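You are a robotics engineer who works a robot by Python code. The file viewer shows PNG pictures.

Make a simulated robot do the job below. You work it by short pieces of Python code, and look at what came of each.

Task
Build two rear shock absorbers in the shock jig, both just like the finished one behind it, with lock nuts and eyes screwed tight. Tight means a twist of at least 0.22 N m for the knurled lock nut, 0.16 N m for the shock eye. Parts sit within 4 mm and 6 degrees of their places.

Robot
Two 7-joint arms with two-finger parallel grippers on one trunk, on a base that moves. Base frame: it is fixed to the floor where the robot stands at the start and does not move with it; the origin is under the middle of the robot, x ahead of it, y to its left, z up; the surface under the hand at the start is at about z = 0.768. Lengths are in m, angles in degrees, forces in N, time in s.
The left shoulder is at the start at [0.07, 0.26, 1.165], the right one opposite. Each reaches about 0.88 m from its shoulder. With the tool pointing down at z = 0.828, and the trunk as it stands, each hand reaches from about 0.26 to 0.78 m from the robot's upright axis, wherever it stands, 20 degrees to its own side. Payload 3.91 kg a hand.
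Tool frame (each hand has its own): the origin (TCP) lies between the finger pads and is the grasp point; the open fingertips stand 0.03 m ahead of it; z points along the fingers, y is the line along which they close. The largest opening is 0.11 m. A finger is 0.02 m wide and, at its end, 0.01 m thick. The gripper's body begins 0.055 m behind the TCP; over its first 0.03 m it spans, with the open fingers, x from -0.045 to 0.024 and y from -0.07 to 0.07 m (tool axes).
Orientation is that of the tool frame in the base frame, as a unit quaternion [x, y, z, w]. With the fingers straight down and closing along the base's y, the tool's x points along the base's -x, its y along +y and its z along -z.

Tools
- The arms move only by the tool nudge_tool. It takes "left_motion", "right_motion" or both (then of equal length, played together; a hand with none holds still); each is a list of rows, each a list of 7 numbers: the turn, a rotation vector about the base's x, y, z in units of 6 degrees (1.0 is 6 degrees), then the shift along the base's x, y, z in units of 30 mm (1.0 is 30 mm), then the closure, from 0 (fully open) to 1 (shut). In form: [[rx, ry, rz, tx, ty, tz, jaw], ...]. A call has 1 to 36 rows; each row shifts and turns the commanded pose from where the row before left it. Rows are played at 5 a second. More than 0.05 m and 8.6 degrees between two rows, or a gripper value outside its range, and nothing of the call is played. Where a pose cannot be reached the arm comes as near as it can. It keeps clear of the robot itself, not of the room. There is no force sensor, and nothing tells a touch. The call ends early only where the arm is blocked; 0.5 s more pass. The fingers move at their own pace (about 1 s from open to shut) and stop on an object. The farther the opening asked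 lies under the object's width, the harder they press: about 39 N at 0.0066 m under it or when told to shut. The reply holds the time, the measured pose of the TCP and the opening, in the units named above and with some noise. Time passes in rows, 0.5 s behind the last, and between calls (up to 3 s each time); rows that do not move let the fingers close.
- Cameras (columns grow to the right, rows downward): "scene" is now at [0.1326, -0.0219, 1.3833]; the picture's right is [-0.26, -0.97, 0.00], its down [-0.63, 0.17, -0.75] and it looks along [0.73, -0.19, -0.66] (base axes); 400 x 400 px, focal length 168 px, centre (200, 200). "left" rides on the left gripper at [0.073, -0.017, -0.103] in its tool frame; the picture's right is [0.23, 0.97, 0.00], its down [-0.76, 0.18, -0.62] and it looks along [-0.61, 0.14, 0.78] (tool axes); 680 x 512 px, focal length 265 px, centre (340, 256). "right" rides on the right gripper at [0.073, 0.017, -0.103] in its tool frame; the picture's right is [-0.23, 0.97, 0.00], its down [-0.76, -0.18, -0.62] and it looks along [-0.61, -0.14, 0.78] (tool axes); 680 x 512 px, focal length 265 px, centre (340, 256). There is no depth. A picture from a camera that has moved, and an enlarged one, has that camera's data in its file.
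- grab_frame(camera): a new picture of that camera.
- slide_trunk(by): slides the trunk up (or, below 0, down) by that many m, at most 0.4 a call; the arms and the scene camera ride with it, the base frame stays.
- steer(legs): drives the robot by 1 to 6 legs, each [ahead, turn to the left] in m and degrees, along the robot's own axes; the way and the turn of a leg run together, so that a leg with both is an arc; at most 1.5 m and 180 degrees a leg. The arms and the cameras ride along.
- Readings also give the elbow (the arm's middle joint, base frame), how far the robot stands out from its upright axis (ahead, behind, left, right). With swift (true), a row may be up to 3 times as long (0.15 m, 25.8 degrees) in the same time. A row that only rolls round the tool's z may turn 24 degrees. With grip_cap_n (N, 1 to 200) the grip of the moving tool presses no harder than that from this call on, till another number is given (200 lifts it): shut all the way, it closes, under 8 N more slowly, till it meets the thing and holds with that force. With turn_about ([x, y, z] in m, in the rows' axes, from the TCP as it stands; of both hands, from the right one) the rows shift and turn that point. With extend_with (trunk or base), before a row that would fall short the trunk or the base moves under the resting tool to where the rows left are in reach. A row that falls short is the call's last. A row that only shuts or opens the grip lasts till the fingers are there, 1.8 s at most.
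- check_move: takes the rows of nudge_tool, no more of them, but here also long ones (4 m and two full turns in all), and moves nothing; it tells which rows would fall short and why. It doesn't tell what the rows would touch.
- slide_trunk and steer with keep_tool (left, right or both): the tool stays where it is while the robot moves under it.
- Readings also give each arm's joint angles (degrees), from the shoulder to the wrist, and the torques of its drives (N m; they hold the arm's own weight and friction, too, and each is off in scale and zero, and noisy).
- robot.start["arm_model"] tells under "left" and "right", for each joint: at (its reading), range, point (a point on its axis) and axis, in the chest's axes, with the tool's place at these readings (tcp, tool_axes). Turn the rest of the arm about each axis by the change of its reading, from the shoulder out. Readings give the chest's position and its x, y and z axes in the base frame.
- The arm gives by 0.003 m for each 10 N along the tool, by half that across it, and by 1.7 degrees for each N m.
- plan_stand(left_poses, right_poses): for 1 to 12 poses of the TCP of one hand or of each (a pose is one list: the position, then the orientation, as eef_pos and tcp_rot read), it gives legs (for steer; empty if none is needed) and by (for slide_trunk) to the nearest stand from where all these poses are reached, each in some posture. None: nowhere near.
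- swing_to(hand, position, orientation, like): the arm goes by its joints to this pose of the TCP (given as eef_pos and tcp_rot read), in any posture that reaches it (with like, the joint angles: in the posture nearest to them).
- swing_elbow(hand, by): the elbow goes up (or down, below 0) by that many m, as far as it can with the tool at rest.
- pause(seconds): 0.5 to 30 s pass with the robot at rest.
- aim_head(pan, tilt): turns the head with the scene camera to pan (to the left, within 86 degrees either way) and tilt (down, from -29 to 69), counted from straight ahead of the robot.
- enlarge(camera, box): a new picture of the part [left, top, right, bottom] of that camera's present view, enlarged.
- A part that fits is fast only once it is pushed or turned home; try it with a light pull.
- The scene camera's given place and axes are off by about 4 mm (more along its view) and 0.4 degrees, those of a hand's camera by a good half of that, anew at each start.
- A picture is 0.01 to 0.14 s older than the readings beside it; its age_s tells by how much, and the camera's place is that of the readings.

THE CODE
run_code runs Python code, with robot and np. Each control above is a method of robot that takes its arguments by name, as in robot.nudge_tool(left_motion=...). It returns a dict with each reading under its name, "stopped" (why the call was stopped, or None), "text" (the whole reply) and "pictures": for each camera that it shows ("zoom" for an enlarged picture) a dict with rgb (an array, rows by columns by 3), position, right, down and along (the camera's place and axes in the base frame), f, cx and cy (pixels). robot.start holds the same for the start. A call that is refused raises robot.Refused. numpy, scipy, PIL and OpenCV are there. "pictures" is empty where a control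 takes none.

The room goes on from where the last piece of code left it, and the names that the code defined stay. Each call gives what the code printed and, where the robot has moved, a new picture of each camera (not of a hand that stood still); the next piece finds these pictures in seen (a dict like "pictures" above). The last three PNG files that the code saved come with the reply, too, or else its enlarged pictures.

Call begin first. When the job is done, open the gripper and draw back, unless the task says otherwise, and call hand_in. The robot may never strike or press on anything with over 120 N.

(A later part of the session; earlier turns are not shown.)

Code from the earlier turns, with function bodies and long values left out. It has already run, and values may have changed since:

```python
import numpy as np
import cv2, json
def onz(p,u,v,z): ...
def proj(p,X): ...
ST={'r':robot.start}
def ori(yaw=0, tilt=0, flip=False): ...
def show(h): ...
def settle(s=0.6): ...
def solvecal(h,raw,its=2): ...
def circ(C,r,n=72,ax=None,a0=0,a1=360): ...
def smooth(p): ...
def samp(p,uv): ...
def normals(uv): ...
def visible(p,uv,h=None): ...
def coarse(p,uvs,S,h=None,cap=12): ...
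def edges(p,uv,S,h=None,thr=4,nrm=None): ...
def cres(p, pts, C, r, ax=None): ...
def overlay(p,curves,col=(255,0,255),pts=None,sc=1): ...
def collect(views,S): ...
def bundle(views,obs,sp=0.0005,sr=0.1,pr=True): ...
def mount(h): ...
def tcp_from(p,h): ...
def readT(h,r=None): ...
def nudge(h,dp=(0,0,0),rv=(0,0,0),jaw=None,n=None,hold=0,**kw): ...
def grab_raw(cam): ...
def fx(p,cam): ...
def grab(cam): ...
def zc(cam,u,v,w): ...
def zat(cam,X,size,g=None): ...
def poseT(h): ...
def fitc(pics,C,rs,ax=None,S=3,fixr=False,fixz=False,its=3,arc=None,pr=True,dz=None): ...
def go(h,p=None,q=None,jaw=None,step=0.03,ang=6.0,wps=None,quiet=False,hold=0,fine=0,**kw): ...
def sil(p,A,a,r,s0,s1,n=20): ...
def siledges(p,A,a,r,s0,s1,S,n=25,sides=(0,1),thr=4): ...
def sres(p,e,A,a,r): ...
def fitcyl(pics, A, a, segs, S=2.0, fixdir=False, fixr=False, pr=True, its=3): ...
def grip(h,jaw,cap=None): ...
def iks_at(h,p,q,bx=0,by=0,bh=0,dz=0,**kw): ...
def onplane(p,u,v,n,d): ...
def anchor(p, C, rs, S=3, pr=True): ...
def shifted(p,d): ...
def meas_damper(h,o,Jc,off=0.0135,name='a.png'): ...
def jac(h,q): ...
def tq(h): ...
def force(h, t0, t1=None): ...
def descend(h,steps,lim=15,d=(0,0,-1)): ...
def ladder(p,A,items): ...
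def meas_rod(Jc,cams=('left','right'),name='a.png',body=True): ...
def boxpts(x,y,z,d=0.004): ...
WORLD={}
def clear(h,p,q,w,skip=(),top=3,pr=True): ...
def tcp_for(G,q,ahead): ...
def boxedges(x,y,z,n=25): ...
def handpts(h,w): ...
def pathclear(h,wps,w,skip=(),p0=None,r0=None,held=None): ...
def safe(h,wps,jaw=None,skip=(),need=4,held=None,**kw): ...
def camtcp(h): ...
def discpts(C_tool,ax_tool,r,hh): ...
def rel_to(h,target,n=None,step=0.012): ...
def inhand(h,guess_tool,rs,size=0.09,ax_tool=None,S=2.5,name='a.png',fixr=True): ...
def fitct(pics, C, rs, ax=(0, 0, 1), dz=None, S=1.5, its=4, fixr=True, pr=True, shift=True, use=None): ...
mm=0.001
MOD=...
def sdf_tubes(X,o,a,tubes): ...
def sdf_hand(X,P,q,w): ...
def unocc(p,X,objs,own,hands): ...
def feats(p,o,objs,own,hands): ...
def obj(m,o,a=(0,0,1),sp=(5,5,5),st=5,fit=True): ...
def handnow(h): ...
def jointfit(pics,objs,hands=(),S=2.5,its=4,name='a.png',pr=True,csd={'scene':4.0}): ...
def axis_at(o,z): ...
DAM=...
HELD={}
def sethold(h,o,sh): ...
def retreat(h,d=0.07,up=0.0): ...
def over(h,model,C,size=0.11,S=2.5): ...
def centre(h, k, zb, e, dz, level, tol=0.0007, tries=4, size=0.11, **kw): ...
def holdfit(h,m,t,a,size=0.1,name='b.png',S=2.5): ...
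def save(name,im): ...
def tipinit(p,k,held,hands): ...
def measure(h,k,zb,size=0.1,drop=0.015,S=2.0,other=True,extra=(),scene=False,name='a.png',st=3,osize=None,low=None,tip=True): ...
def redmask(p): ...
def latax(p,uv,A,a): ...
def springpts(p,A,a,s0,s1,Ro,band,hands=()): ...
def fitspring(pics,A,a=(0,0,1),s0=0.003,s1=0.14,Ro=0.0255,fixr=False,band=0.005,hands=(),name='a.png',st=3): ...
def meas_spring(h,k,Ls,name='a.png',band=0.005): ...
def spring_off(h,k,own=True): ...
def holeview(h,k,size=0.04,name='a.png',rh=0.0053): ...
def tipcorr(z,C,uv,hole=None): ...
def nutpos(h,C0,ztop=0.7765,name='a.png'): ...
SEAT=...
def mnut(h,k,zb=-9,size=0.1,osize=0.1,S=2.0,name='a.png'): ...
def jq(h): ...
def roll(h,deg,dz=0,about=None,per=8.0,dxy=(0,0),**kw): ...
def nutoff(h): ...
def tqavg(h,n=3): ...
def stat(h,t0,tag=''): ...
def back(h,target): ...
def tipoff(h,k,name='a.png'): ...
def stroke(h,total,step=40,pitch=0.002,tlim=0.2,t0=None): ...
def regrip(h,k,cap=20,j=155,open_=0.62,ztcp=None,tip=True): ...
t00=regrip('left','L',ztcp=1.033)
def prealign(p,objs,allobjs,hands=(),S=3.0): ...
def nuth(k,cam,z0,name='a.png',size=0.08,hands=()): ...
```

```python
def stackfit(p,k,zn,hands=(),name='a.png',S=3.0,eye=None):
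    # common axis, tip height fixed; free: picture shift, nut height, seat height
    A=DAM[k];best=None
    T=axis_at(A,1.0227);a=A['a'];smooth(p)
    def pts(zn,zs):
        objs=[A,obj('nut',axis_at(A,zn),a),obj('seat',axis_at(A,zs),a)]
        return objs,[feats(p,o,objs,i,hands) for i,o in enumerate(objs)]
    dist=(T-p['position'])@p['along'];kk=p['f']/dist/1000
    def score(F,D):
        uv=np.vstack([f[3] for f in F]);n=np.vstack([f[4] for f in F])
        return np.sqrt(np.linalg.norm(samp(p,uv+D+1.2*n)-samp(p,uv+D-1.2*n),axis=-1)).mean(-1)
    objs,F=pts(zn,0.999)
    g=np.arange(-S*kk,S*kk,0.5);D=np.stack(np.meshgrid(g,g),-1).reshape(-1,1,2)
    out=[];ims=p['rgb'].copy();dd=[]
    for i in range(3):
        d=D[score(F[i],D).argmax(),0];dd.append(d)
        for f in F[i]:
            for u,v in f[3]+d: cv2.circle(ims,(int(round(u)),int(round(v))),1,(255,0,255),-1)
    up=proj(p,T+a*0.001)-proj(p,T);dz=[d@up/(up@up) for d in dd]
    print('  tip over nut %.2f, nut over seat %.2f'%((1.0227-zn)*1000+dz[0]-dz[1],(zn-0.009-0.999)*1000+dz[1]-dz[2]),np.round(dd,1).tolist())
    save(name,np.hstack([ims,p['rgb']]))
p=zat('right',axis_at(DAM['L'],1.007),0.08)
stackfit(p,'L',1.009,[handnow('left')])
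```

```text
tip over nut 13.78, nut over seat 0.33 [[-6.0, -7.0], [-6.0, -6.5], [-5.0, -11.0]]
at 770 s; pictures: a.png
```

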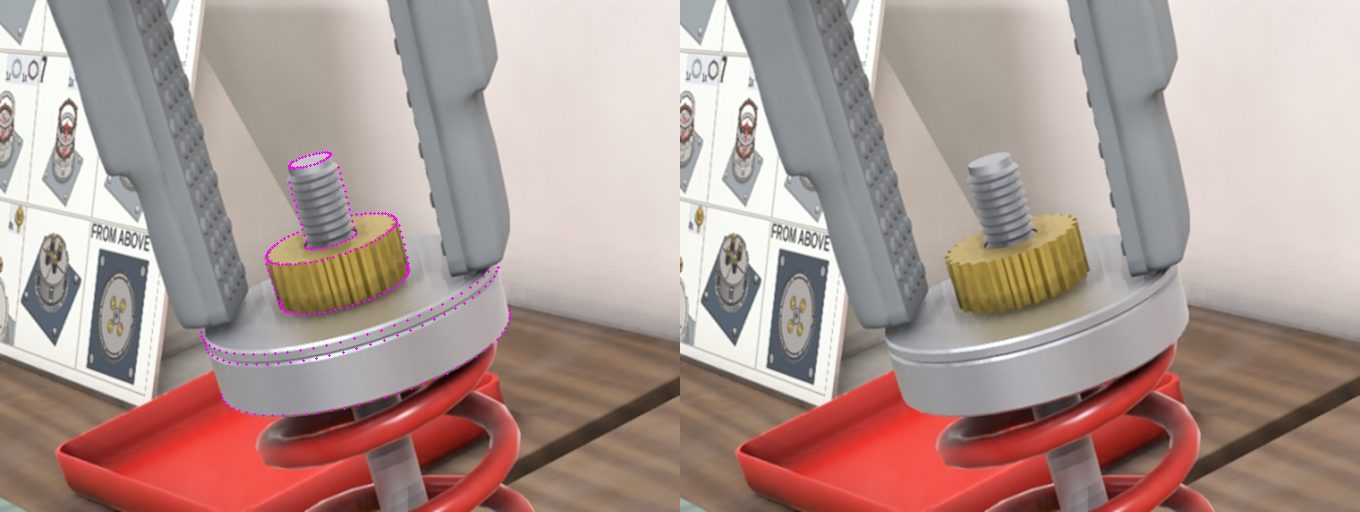

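```python
nudge('left',[0,0,0.002],n=1)
t00=regrip('left','L',ztcp=1.0322)
done=stroke('left',300,step=15,pitch=0.001,t0=t00,tlim=0.15)
p=zat('right',axis_at(DAM['L'],1.007),0.08)
stackfit(p,'L',1.008,[handnow('left')])
```

```text
width 0.0417
  tip [0.6773 0.0854 1.0227] TCP [0.677  0.085  1.0347] tip-axis mm [0.29 0.4 ] tilt [-0.05 -0.12]
  tip [0.6767 0.0866 1.0227] TCP [0.6774 0.0857 1.0313] tip-axis mm [-0.67  0.82] tilt [-0.02  0.1 ]
  width 0.0244
 j7 155.3 P [0.6762 0.0853 1.0319] F [ 0.3 -0.2  2.6] t7 0.02 w 0.0244 
15 j7 141.2 P [0.6758 0.0844 1.0316] F [-1.  -0.1  2.4] t7 0.05 w 0.0243 
30 j7 127.7 P [0.6757 0.0855 1.0309] F [ 1.4 -0.5  2. ] t7 -0.02 w 0.0244 
45 j7 113.8 P [0.6759 0.0836 1.031 ] F [0.7 0.7 2.5] t7 0.02 w 0.0244 
60 j7 100.4 P [0.6759 0.0849 1.0312] F [2.  0.2 1.8] t7 -0.01 w 0.0243 
75 j7 86.3 P [0.6762 0.0843 1.032 ] F [3.9 0.1 1.1] t7 0.02 w 0.0243 
90 j7 72.5 P [0.6758 0.0851 1.0317] F [ 4.4 -0.1  1. ] t7 -0.04 w 0.0243 
105 j7 57.7 P [0.6765 0.0855 1.0316] F [4.3 0.4 0.6] t7 -0.02 w 0.0243 
120 j7 42.4 P [0.6771 0.0848 1.0312] F [5.7 1.3 1.7] t7 0.02 w 0.0243 
135 j7 28.0 P [0.6765 0.0849 1.0316] F [ 6.3 -0.1  0.8] t7 0.05 w 0.0243 
150 j7 12.7 P [0.6757 0.085  1.0319] F [2.9 1.  1.4] t7 -0.01 w 0.0243 
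165 j7 -1.8 P [0.6764 0.0852 1.0315] F [5.2 0.4 1.1] t7 -0.01 w 0.0243 
180 j7 -17.1 P [0.6765 0.0852 1.0317] F [5.7 0.1 4. ] t7 0.03 w 0.0243 
195 j7 -31.5 P [0.6765 0.0842 1.0318] F [6.3 0.5 6.5] t7 -0.07 w 0.0243 
210 j7 -47.3 P [0.6769 0.0854 1.0314] F [3.6 1.1 7.1] t7 -0.11 w 0.0243 
225 j7 -62.3 P [0.6774 0.0851 1.0308] F [6.9 0.5 3.8] t7 -0.18 w 0.0243 
  tip over nut 10.79, nut over seat -0.47 [[-5.0, 16.0], [2.0, -10.5], [4.0, -14.0]]
at 791 s; pictures: scene, left, a.png
```

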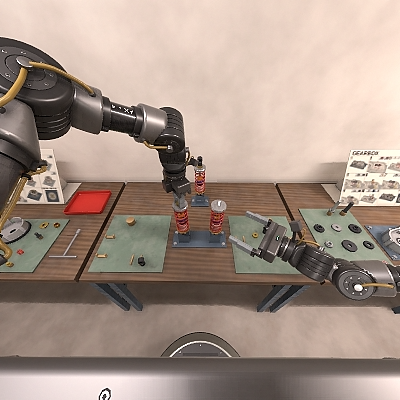

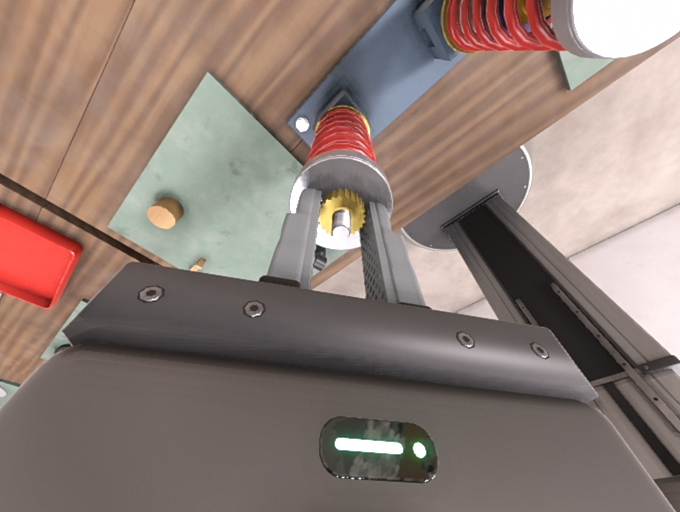

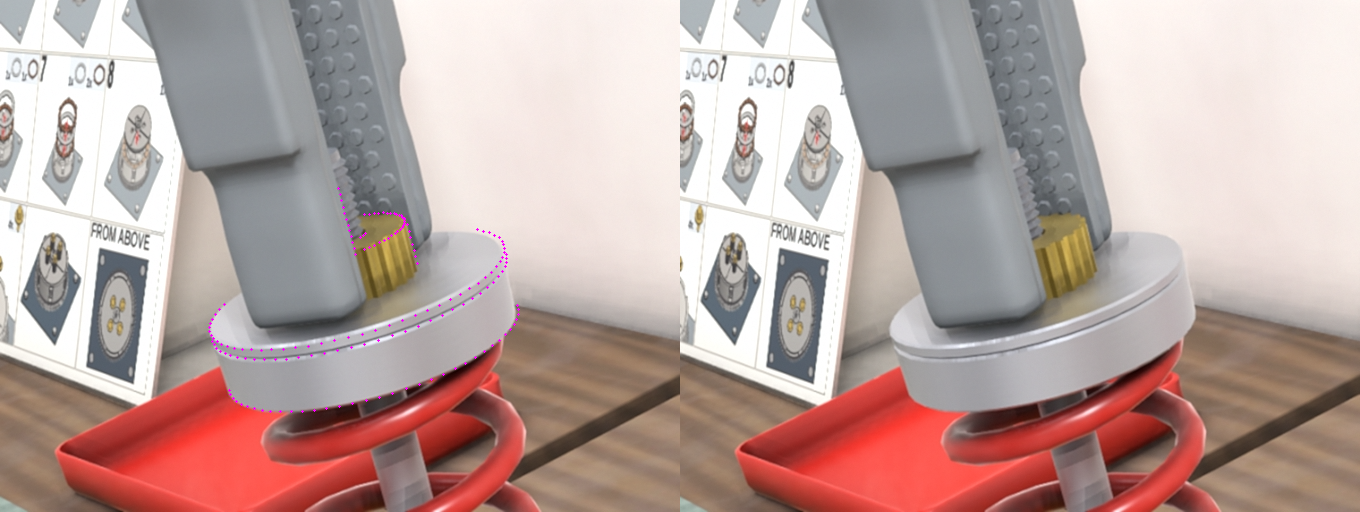

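```python
def t7avg(h,n=5):
    v=[]
    for i in range(n):
        settle(0.5);v.append(tq(h)[6])
    return np.mean(v),np.std(v)
print(t7avg('left'))
pA=zat('left',axis_at(DAM['L'],1.008),0.06)
for i in range(8):
    roll('left',-8);a0=tq('left')[6];m,s=t7avg('left',4);print('j7 %.1f first %.2f avg %.3f sd %.3f w %.4f'%(jq('left')[6],a0,m,s,ST['r']['left_grip_width']))
    if abs(m)>0.32: break
pB=zat('left',axis_at(DAM['L'],1.008),0.06)
save('a.png',np.hstack([pA['rgb'],pB['rgb']]))
```

```text
(np.float64(-0.068), np.float64(0.0285657137141714))
j7 -69.5 first -0.16 avg -0.080 sd 0.039 w 0.0243
j7 -77.8 first -0.17 avg -0.073 sd 0.016 w 0.0246
j7 -84.8 first -0.13 avg -0.048 sd 0.008 w 0.0252
j7 -94.2 first -0.02 avg 0.025 sd 0.005 w 0.0249
j7 -101.4 first -0.07 avg -0.023 sd 0.018 w 0.0243
j7 -110.4 first -0.20 avg -0.113 sd 0.038 w 0.0248
j7 -117.8 first -0.17 avg -0.083 sd 0.019 w 0.0253
j7 -125.9 first 0.01 avg 0.035 sd 0.015 w 0.0251
at 816 s; pictures: scene, left, a.png
```

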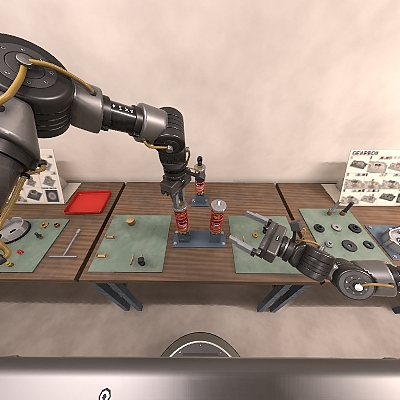

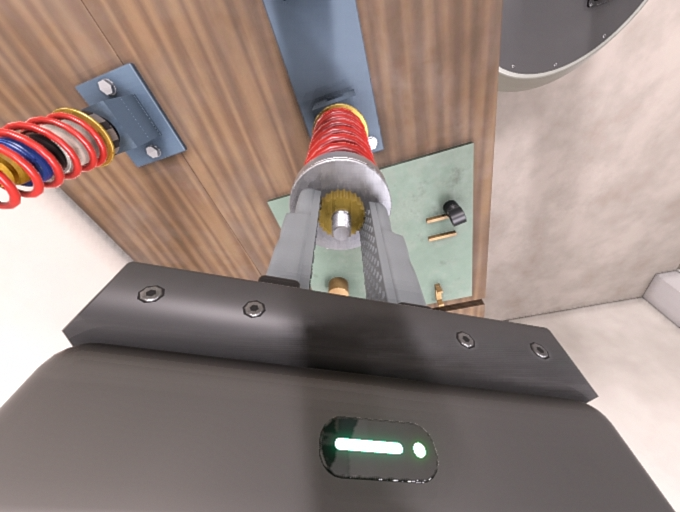

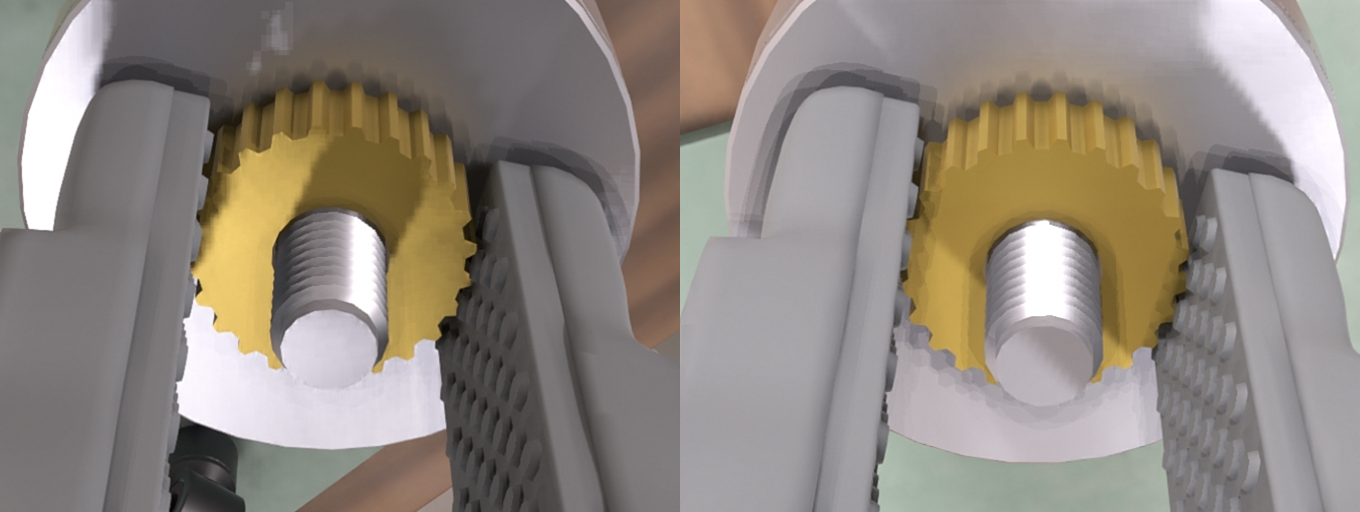

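```python
t00=regrip('left','L',cap=200,j=100,ztcp=1.0315)
print(t7avg('left'))
pA=zat('left',axis_at(DAM['L'],1.008),0.06)
log=[]
for i in range(12):
    roll('left',-5);a0=tq('left')[6];print('j7 %.1f t7 %.2f w %.4f'%(jq('left')[6],a0,ST['r']['left_grip_width']),poseT('left')[0])
    log.append((jq('left')[6],zat('left',axis_at(DAM['L'],1.008),0.06)))
    if abs(a0)>0.45: break
save('a.png',np.vstack([np.hstack([cv2.resize(l[1]['rgb'],(340,256)) for l in log[i:i+4]]+[np.zeros((256,340,3),np.uint8)]*(4-len(log[i:i+4]))) for i in range(0,len(log),4)]))
```

```text
width 0.0422
  tip [0.6758 0.0867 1.0227] TCP [0.6763 0.0849 1.0308] tip-axis mm [-0.57  1.68] tilt [0.15 0.26]
  tip [0.676  0.0865 1.0227] TCP [0.6756 0.0858 1.0319] tip-axis mm [0.51 0.74] tilt [-0.32 -0.15]
  width 0.024
 j7 100.3 P [0.676  0.0857 1.0319] F [-0.3  0.6 -0.5] t7 0.04 w 0.024 
(np.float64(0.026000000000000002), np.float64(0.010198039027185569))
j7 96.2 t7 -0.12 w 0.0240 [0.6764 0.0857 1.0317]
j7 92.0 t7 -0.23 w 0.0240 [0.6757 0.0853 1.0326]
j7 87.3 t7 -0.23 w 0.0240 [0.6763 0.0858 1.0329]
j7 82.9 t7 -0.31 w 0.0240 [0.6761 0.086  1.0318]
j7 78.0 t7 -0.32 w 0.0240 [0.6769 0.0862 1.0328]
j7 73.4 t7 -0.33 w 0.0240 [0.6761 0.0864 1.0322]
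j7 68.9 t7 -0.34 w 0.0240 [0.6768 0.0861 1.0321]
j7 64.1 t7 -0.37 w 0.0240 [0.6766 0.0857 1.0326]
j7 59.8 t7 -0.32 w 0.0240 [0.677  0.0866 1.0323]
j7 55.0 t7 -0.39 w 0.0244 [0.6764 0.0859 1.0326]
j7 51.0 t7 -0.40 w 0.0244 [0.6768 0.0856 1.0323]
j7 46.5 t7 -0.42 w 0.0244 [0.676  0.0862 1.0327]
at 833 s; pictures: scene, left, a.png
```

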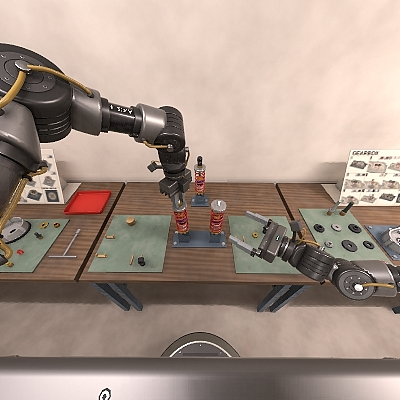

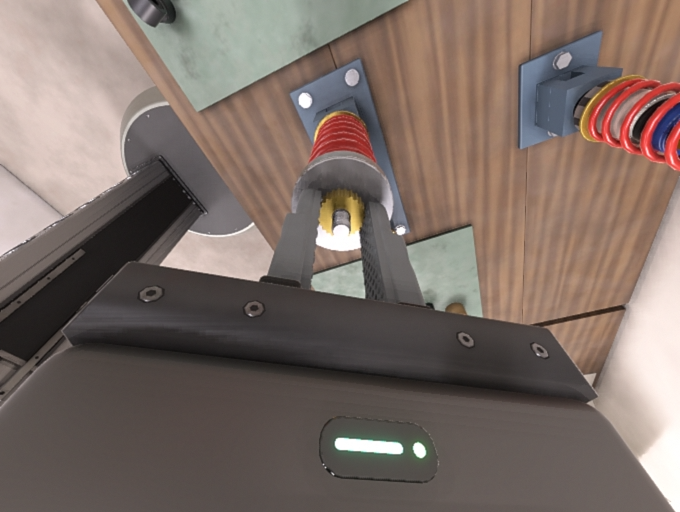

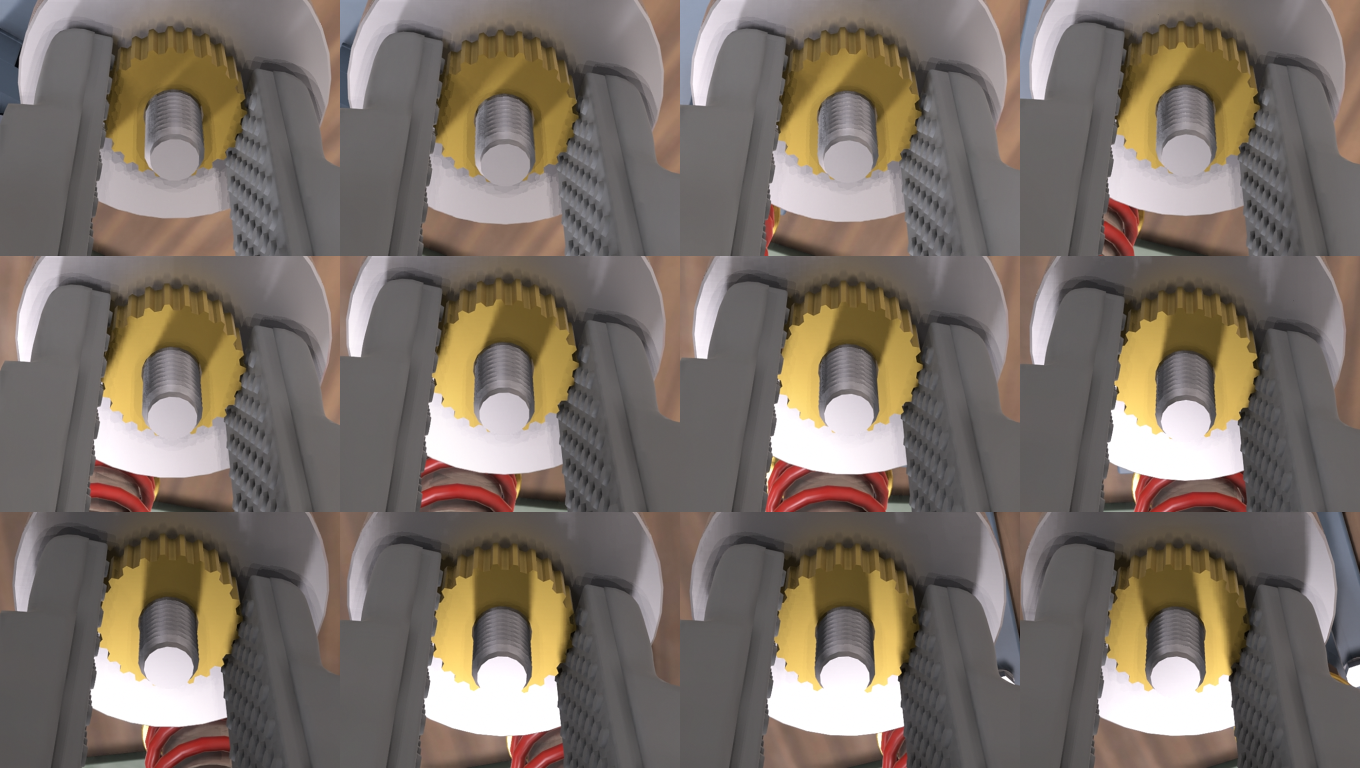

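```python
grip('left',0.55);settle(0.5)
nudge('left',[0,0,0.05],n=3);back('left',-12);settle()
show('left')
p=zat('right',axis_at(DAM['L'],1.007),0.08)
stackfit(p,'L',1.008,[])
p2=zat('right',[0.675,0.082,0.90],0.36)
save('b.png',p2['rgb'])
```

```text
width 0.0493
left p [0.6766 0.0858 1.0811] z [-0.003  0.002 -1.   ] y [-0.038 -0.999 -0.002] w 0.0493 q [122.3, 2.6, -128.8, 86.9, -54.7, 34.2, -8.8] t 837.8
  tip over nut 10.69, nut over seat -0.59 [[-3.5, 15.5], [-9.5, -8.0], [-8.5, -12.0]]
at 838 s; pictures: scene, left, a.png, b.png
```

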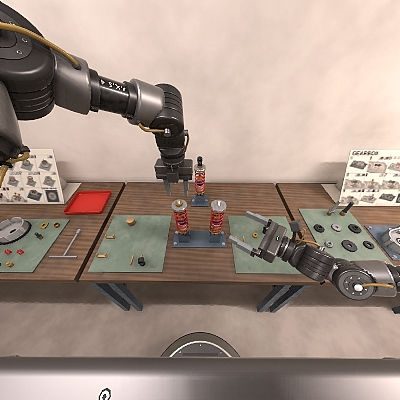

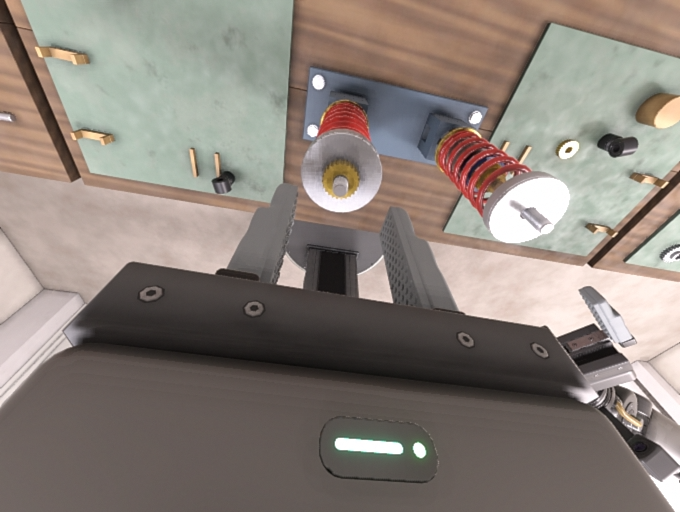

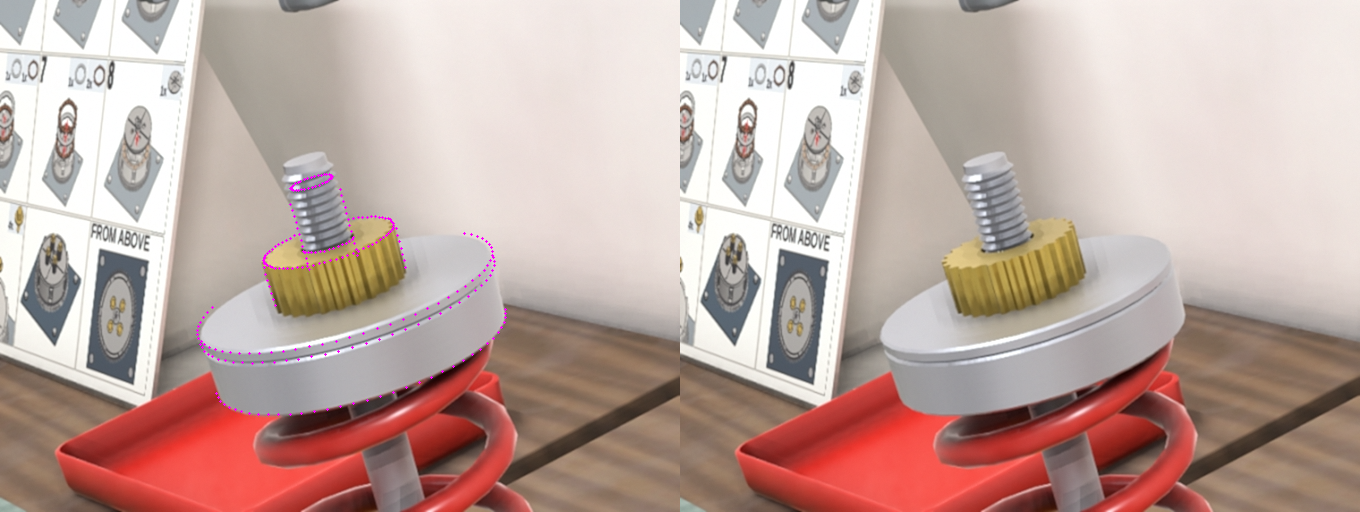

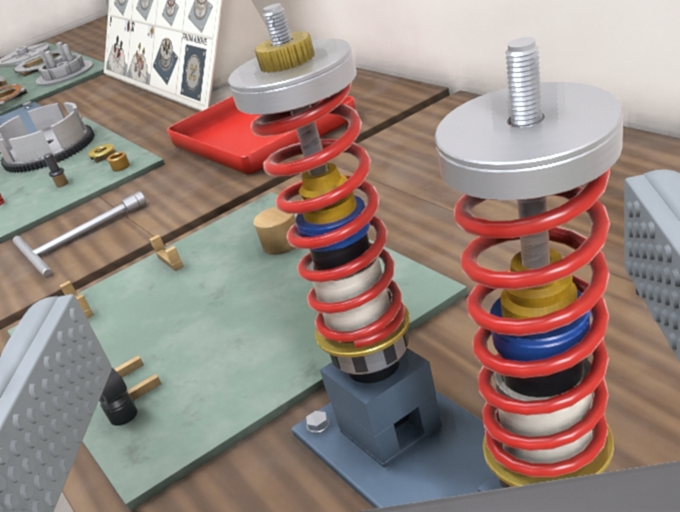

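```python
WORLD['damL'].append((.676,.084,.0135,1.009))
q=ori(0,0,True)
safe('left',[([0.66,0.12,1.09],q),([0.58,0.25,1.05],q),([0.55,0.248,0.95],q),([0.55,0.248,0.875],q)],jaw=0.55);settle()
E0=[0.550,0.248,0.795]
e1=zat('left',E0,0.09)
safe('left',[([0.485,0.238,0.875],q)]);settle()
e2=zat('left',E0,0.09)
save('a.png',np.hstack([e1['rgb'],e2['rgb']]))
e3=zat('right',E0,0.1);e4=zat('scene',E0,0.1)
save('b.png',np.hstack([e3['rgb'],cv2.resize(e4['rgb'],(512,512))]))
```

```text
clear [(32.0, 'fing', 'eyeL'), (32.5, 'fing', 'damL'), (74.5, 'body', 'damL')]
  err mm [-0.9  2.8  0.6] deg [ 0.22 -0.27 -0.13]
left p [0.5491 0.2508 0.8756] z [ 0.005  0.004 -1.   ] y [-0.002 -1.    -0.004] w 0.0493 q [96.9, 32.5, -124.8, 117.2, -59.6, -8.7, -9.8] t 841.3
  clear [(33.0, 'fing', 'eyeL'), (86.0, 'wrist', 'damL'), (86.5, 'body', 'damL')]
  err mm [ 1.3 -0.8  0.1] deg [-0.38 -0.06 -0.1 ]
left p [0.4863 0.2372 0.8751] z [ 0.001 -0.007 -1.   ] y [-0.002 -1.     0.007] w 0.0493 q [95.2, 32.0, -124.6, 129.5, -61.4, -16.1, 1.6] t 842.8
at 843 s; pictures: scene, left, a.png, b.png
```

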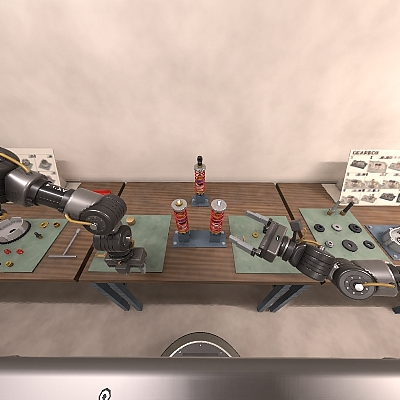

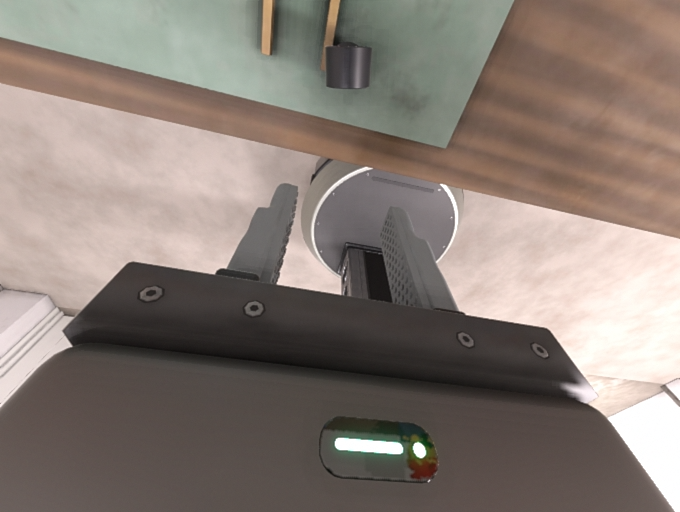

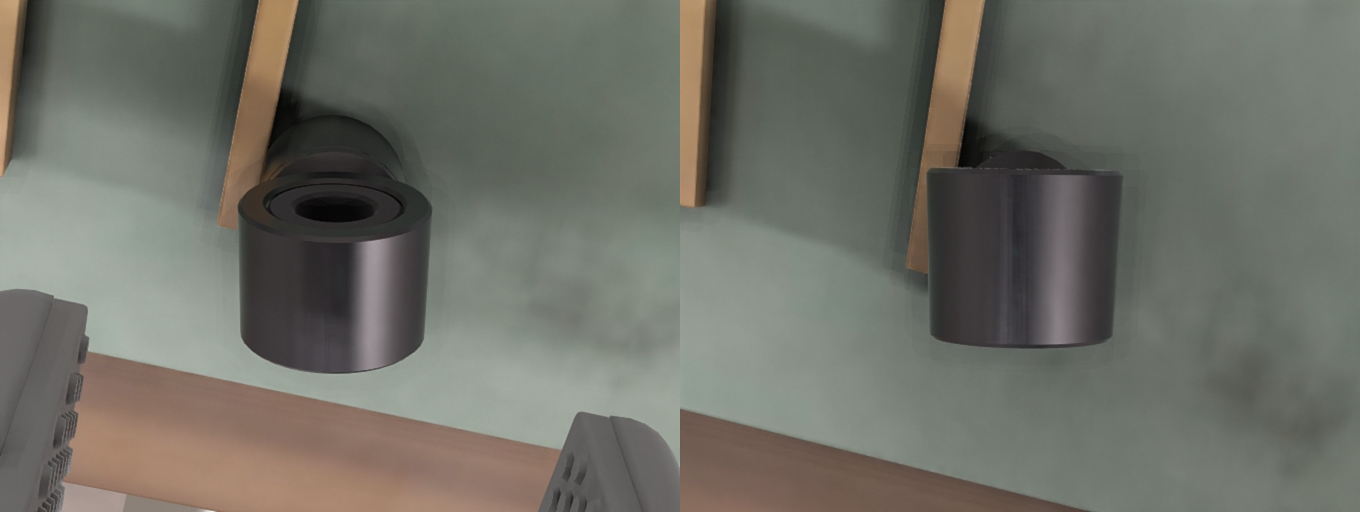

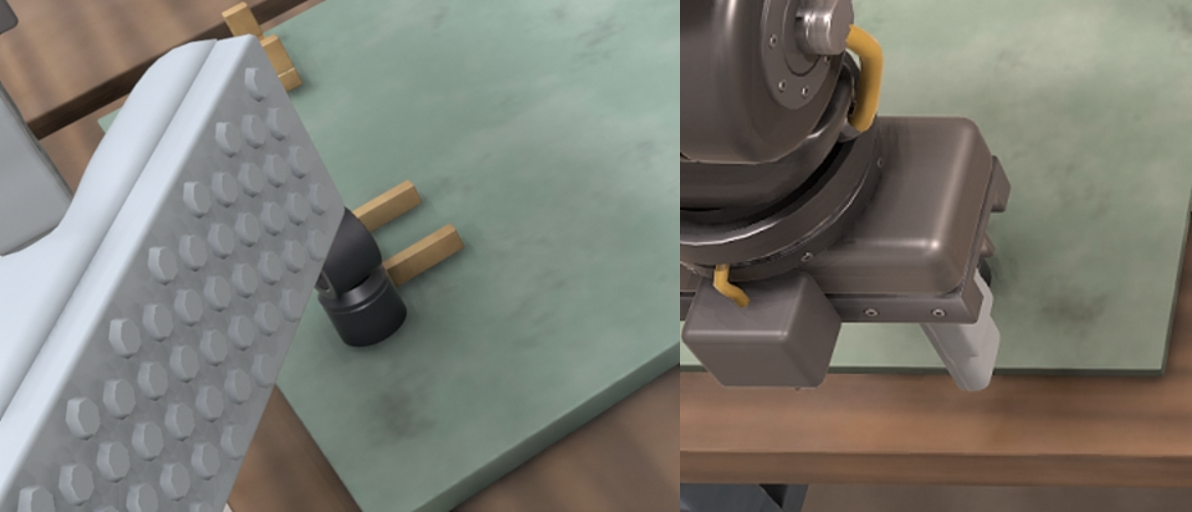

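```python
for z_ in (0.802,):
    X=np.array([onz(e2,u-680,v,z_) for u,v in [(927,171),(1122,174),(1113,338),(931,335)]])
    print(X,X.mean(0),np.linalg.norm(X[1]-X[0]),np.linalg.norm(X[2]-X[3]),np.linalg.norm(X[0]-X[3]),np.linalg.norm(X[1]-X[2]))
    b=(X[0]+X[1]-X[2]-X[3]);print('yaw',np.degrees(np.arctan2(b[1],b[0])));b=(X[0]-X[1]+X[3]-X[2]);print('yaw',np.degrees(np.arctan2(b[1],b[0]))-90)
EY=dict(R=12.5,hw=11,zc=34.5,rs=10,hs=17)
def eyecurves(p,B,yaw,a=(0,0,1),E=None):
    E=E or EY;a=np.array(a,float);b=np.array([np.cos(np.radians(yaw)),np.sin(np.radians(yaw)),0]);b-=a*(a@b);b/=np.linalg.norm(b)
    C=np.array(B)+a*E['zc']*mm
    cv=[circ(C+s*b*E['hw']*mm,E['R']*mm,ax=b) for s in (1,-1)]
    cv+=list(sil(p,C,b,E['R']*mm,-E['hw']*mm,E['hw']*mm,n=15))
    cv+=[circ(np.array(B),E['rs']*mm,ax=a),circ(np.array(B)+a*E['hs']*mm,E['rs']*mm,ax=a)]
    return cv
B=np.r_[X.mean(0)[:2],0.7675];yw=-12
save('a.png',np.hstack([overlay(p,eyecurves(p,B,yw)) for p in (e1,e2)]))
save('b.png',overlay(e3,eyecurves(e3,B,yw)))
```

```text
[[0.5562 0.2616 0.802 ]
 [0.5613 0.2381 0.802 ]
 [0.5447 0.2341 0.802 ]
 [0.5396 0.2578 0.802 ]] [0.5504 0.2479 0.802 ] 0.024016341654143517 0.02417061343750514 0.017064137137961424 0.017124674989047815
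yaw 13.127415359864866
yaw 12.318084603451993
at 843 s; pictures: a.png, b.png
```

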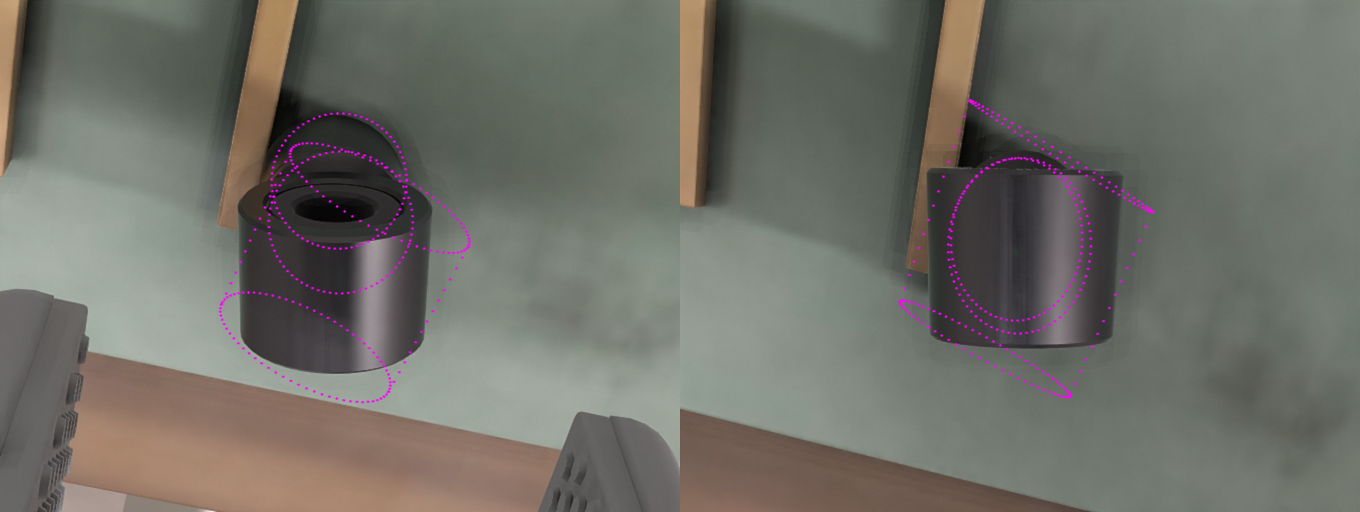

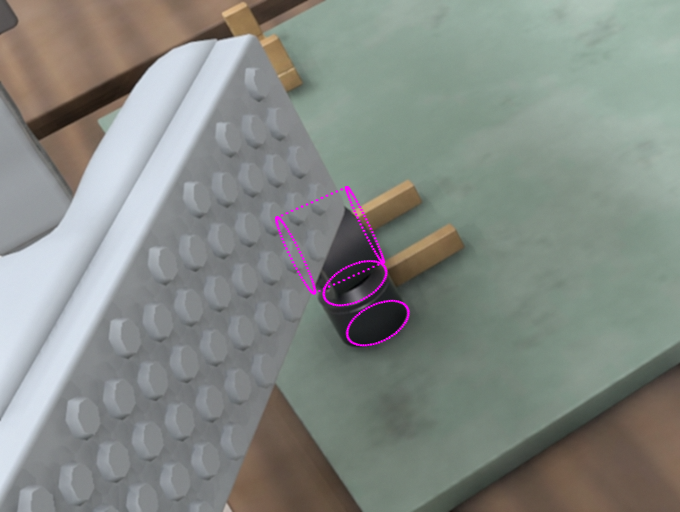

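```python
EY=dict(R=12,hw=8.8,zc=34.5,rs=10,hs=17)
yw=12.7
save('c.png',np.hstack([overlay(p,eyecurves(p,B,yw)) for p in (e1,e2)]))
q=ori(yw-90,0,True)
safe('left',[([0.5504,0.2479,0.88],q),([0.5504,0.2479,0.85],q)],jaw=0.6,skip=('eyeL',));settle()
e5=zat('left',[0.5504,0.2479,0.795],0.09)
save('a.png',np.hstack([overlay(e5,eyecurves(e5,B,yw)),e5['rgb']]))
```

```text
clear [(44.0, 'fing', 'sticks'), (63.3, 'cam', 'damL'), (69.2, 'wrist', 'damL')]
  err mm [-2.  -1.7 -1.2] deg [-0.11 -0.06 -0.3 ]
left p [0.5484 0.2462 0.8488] z [ 0.001 -0.002 -1.   ] y [-0.977 -0.215 -0.001] w 0.0444 q [92.9, 31.6, -125.0, 114.4, -57.9, -11.0, -89.0] t 846.7
at 847 s; pictures: scene, left, c.png, a.png
```

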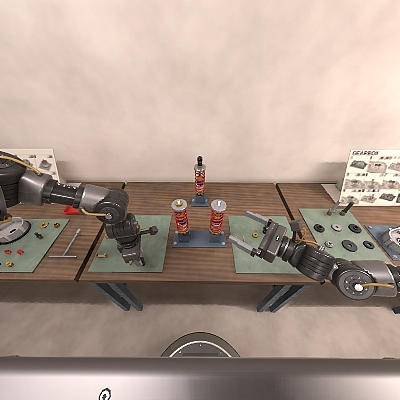

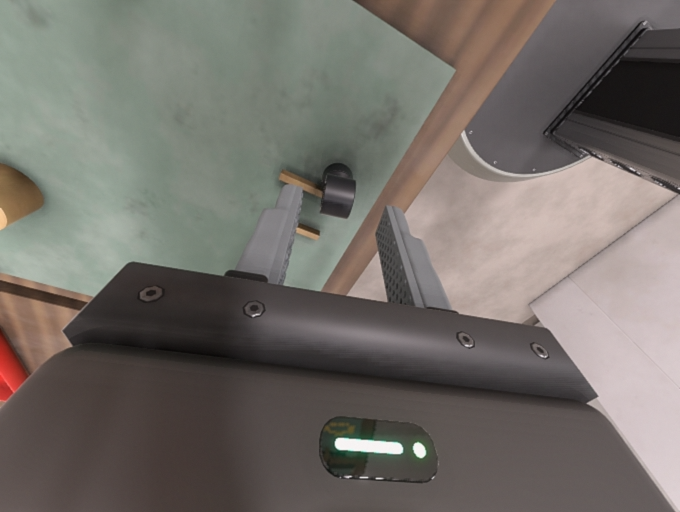

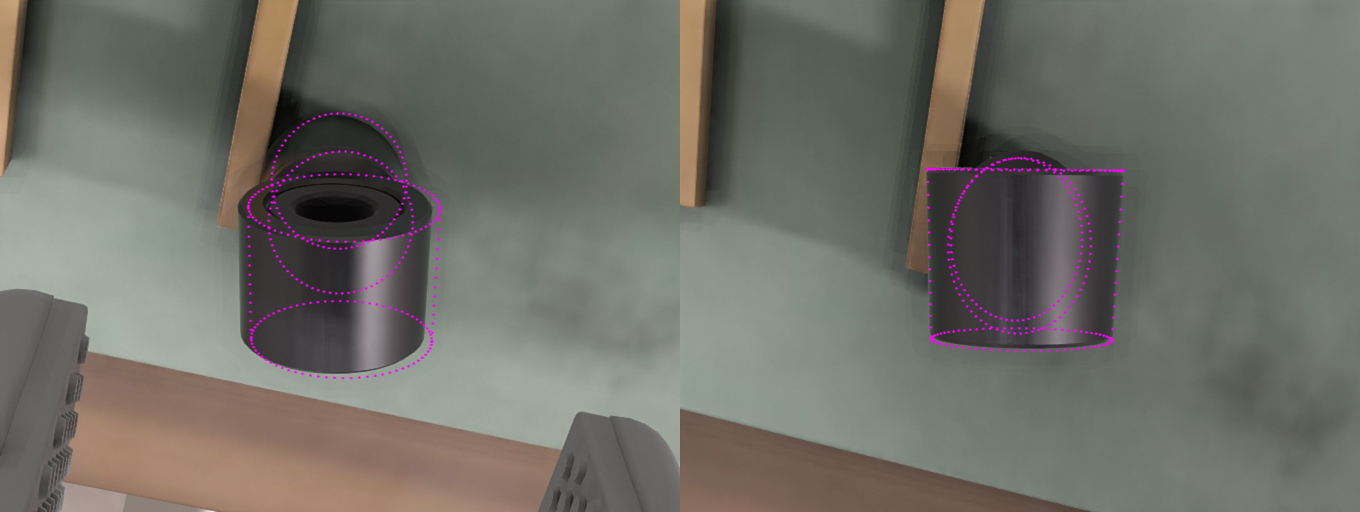

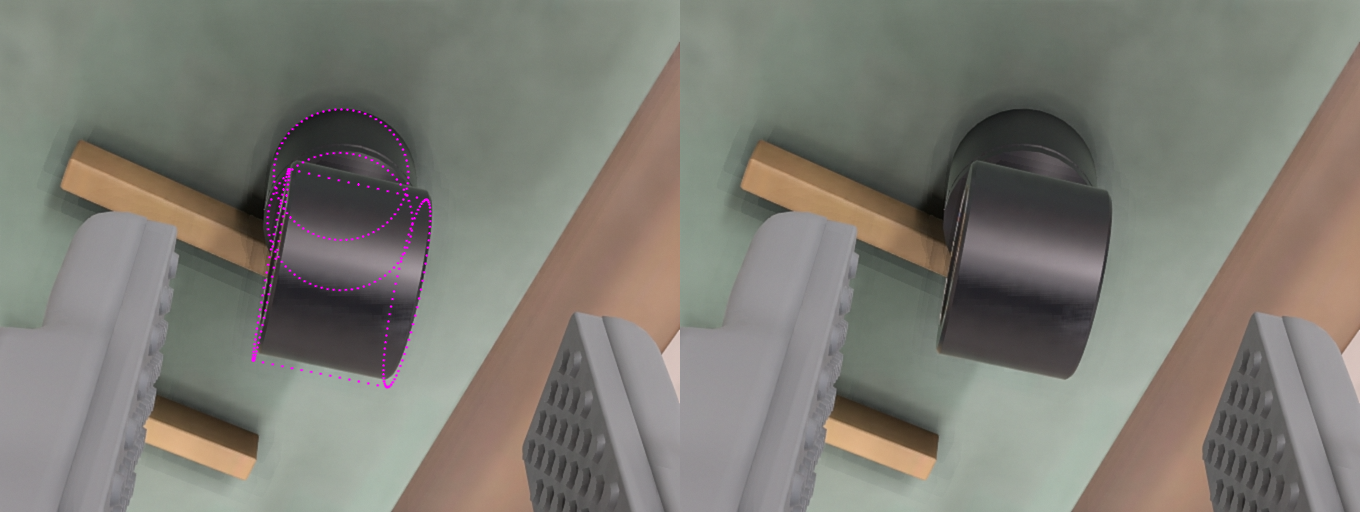

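```python
EY=dict(R=12.1,hw=8.8,zc=32.5,rs=10.5,hs=16)
P,_=camtcp('left');print(P)
d=B[:2]-P[:2]
nudge('left',[d[0],d[1],0.8195-P[2]],rv=(0,0,0.3),n=4);settle()
e6=zat('left',[0.5504,0.2479,0.795],0.08)
P,q_=camtcp('left');print(P,q_.apply([0,0,1]))
Bt=P+q_.apply([0,0,1])*(P[2]-0.7675)
save('a.png',np.hstack([overlay(e6,eyecurves(e6,Bt,yw)),e6['rgb']]))
```

```text
[0.5482 0.2466 0.8492]
[0.5503 0.248  0.8215] [-0.001  -0.0007 -1.    ]
at 849 s; pictures: scene, left, a.png
```

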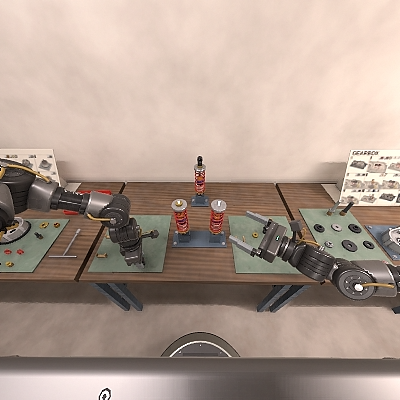

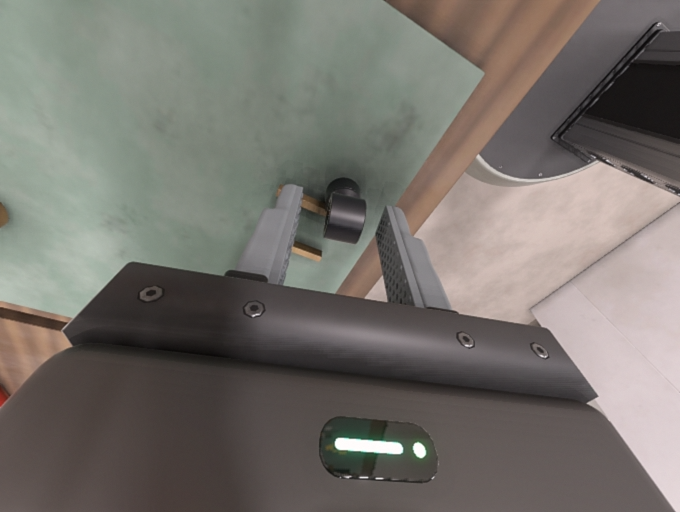

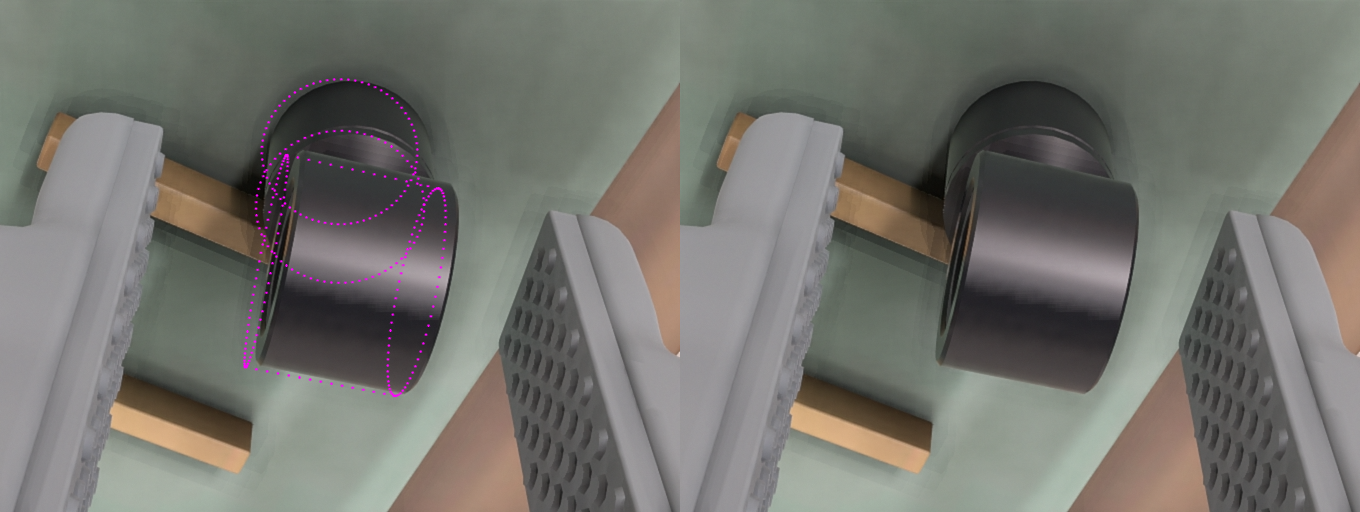

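```python
nudge('left',[-0.0012,-0.0003,-0.002],n=2);settle()
grip('left',0.78);grip('left',1.0,cap=6);settle(1.0);grip('left',1.0,cap=30);settle(0.5)
show('left');Pg=poseT('left')[0]
nudge('left',[0,0,0.04],n=4);settle()
P,q_=camtcp('left')
e7=zat('left',P+[0,0,-0.025],0.08)
Bt=P+q_.apply([0,0,Pg[2]-0.7675])
hy=lambda q: np.degrees(np.arctan2(*q.apply([0,1,0])[[1,0]]))
save('a.png',np.hstack([overlay(e7,eyecurves(e7,Bt,hy(q_),a=-q_.apply([0,0,1]))),e7['rgb']]))
print(Pg[2]-0.7675)
```

```text
width 0.0243
  width 0.0181
  width 0.0179
left p [0.5495 0.2469 0.8193] z [-0.    -0.001 -1.   ] y [-0.974 -0.225  0.   ] w 0.0179 q [88.8, 31.0, -125.6, 110.3, -55.8, -12.7, -91.7] t 854.7
0.05177276563873201
at 856 s; pictures: scene, left, a.png
```

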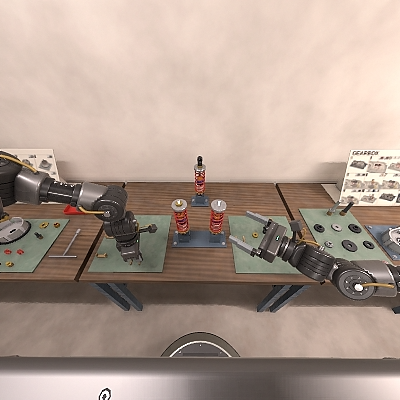

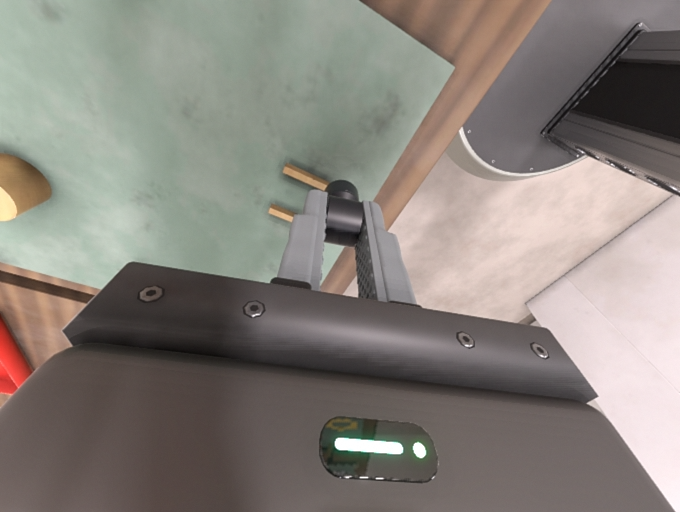

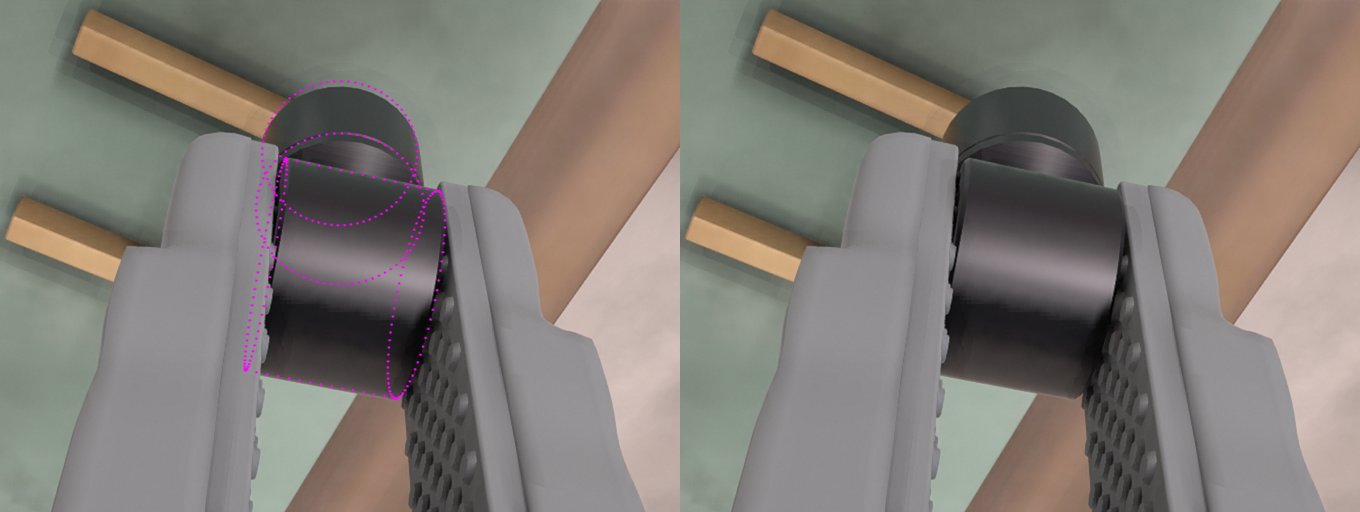

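```python
del WORLD['eyeL']
MOD['eye']={'tubes':[(0,10.3,0,16),(0,12,17,45)],'circ':[(10.4,0)],'sil':[(10.5,1,14)]}
HELD['left']=dict(m='eye',t=np.array([0,0,0.0518]),a=np.array([0,0,-1.]))
q=ori(0,0,True)
safe('left',[([0.55,0.247,1.0],ori(-50,0,True)),([0.60,0.20,1.11],q),([0.6765,0.0845,1.11],q),([0.6765,0.0845,1.084],q)],skip=());settle()
back('left',150);settle();show('left')
NUT={'L':obj('nut',axis_at(DAM['L'],1.008),sp=(1.5,1.5,0.5),st=1)}
def meye(h,k,size=0.1,osize=0.1,S=2.0,name='a.png'):
    o='left' if h=='right' else 'right';H=HELD[h];P,q=camtcp(h);C=P+q.apply(H['t']);a=q.apply(H['a'])
    T=axis_at(DAM[k],1.0227)
    pics=[zat(h,T-[0,0,0.004],size),zat(o,T+[0,0,0.002],osize)]
    os_,sh=jointfit(pics,[DAM[k],obj(H['m'],C,a,st=1.0,sp=(2,2,2)),SEAT[k],NUT[k]],hands=[handnow(h)],S=S,name=name)
    DAM[k]['o'][:2]=os_[0]['o'][:2];DAM[k]['a']=os_[0]['a'];SEAT[k]['o'][:2]=os_[2]['o'][:2];NUT[k]['o'][:2]=os_[3]['o'][:2]
    B=os_[1]['o'];e=B-axis_at(os_[0],B[2]);dz=B[2]-os_[0]['o'][2]-0.1015
    print('   lower end off axis mm',(e[:2]*1000).round(2),'above tip %.1f'%(dz*1000),'above nut %.1f'%((B[2]-os_[3]['o'][2])*1000),'tilt vs rod',np.degrees(os_[1]['a']-os_[0]['a'])[:2].round(1),'off nut',((B-os_[3]['o'])[:2]*1000).round(2))
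    return e,dz,os_,sh,pics
e,dz,os_,sh,pics=meye('left','L')
```

```text
clear [(31.0, 'fing', 'damL'), (63.5, 'cam', 'damL'), (76.9, 'wrist', 'damL')]
  err mm [-0.1 -0.   2.3] deg [ 0.06 -0.08 -0.15]
left p [0.6764 0.0845 1.0863] z [ 0.001  0.001 -1.   ] y [-0.003 -1.    -0.001] w 0.0179 q [117.3, 5.1, -117.7, 84.0, -67.9, 29.4, -12.5] t 861.0
left p [0.6783 0.0831 1.0843] z [-0.    -0.002 -1.   ] y [ 0.303  0.953 -0.002] w 0.0179 q [114.7, 5.8, -113.4, 82.5, -72.6, 27.0, 147.8] t 864.7
   dams [0.6779 0.0835 0.9205] tilt [-0.   0.3]
   eye [0.6787 0.0829 1.0327] tilt [ 0.4 -0.3]
   seat [0.6768 0.0855 0.9993] tilt [-0.2  1.3]
   nut [0.6768 0.0857 1.0081] tilt [-0.5  1.2]
   cam shifts {'left': [-0.6, -0.3, 1.0], 'right': [0.9, -1.0, -0.3]} rms 0.36 409
   lower end off axis mm [ 0.86 -1.22] above tip 10.7 above nut 24.6 tilt vs rod [ 0.4 -0.7] off nut [ 1.94 -2.85]
at 865 s; pictures: scene, left, a.png
```

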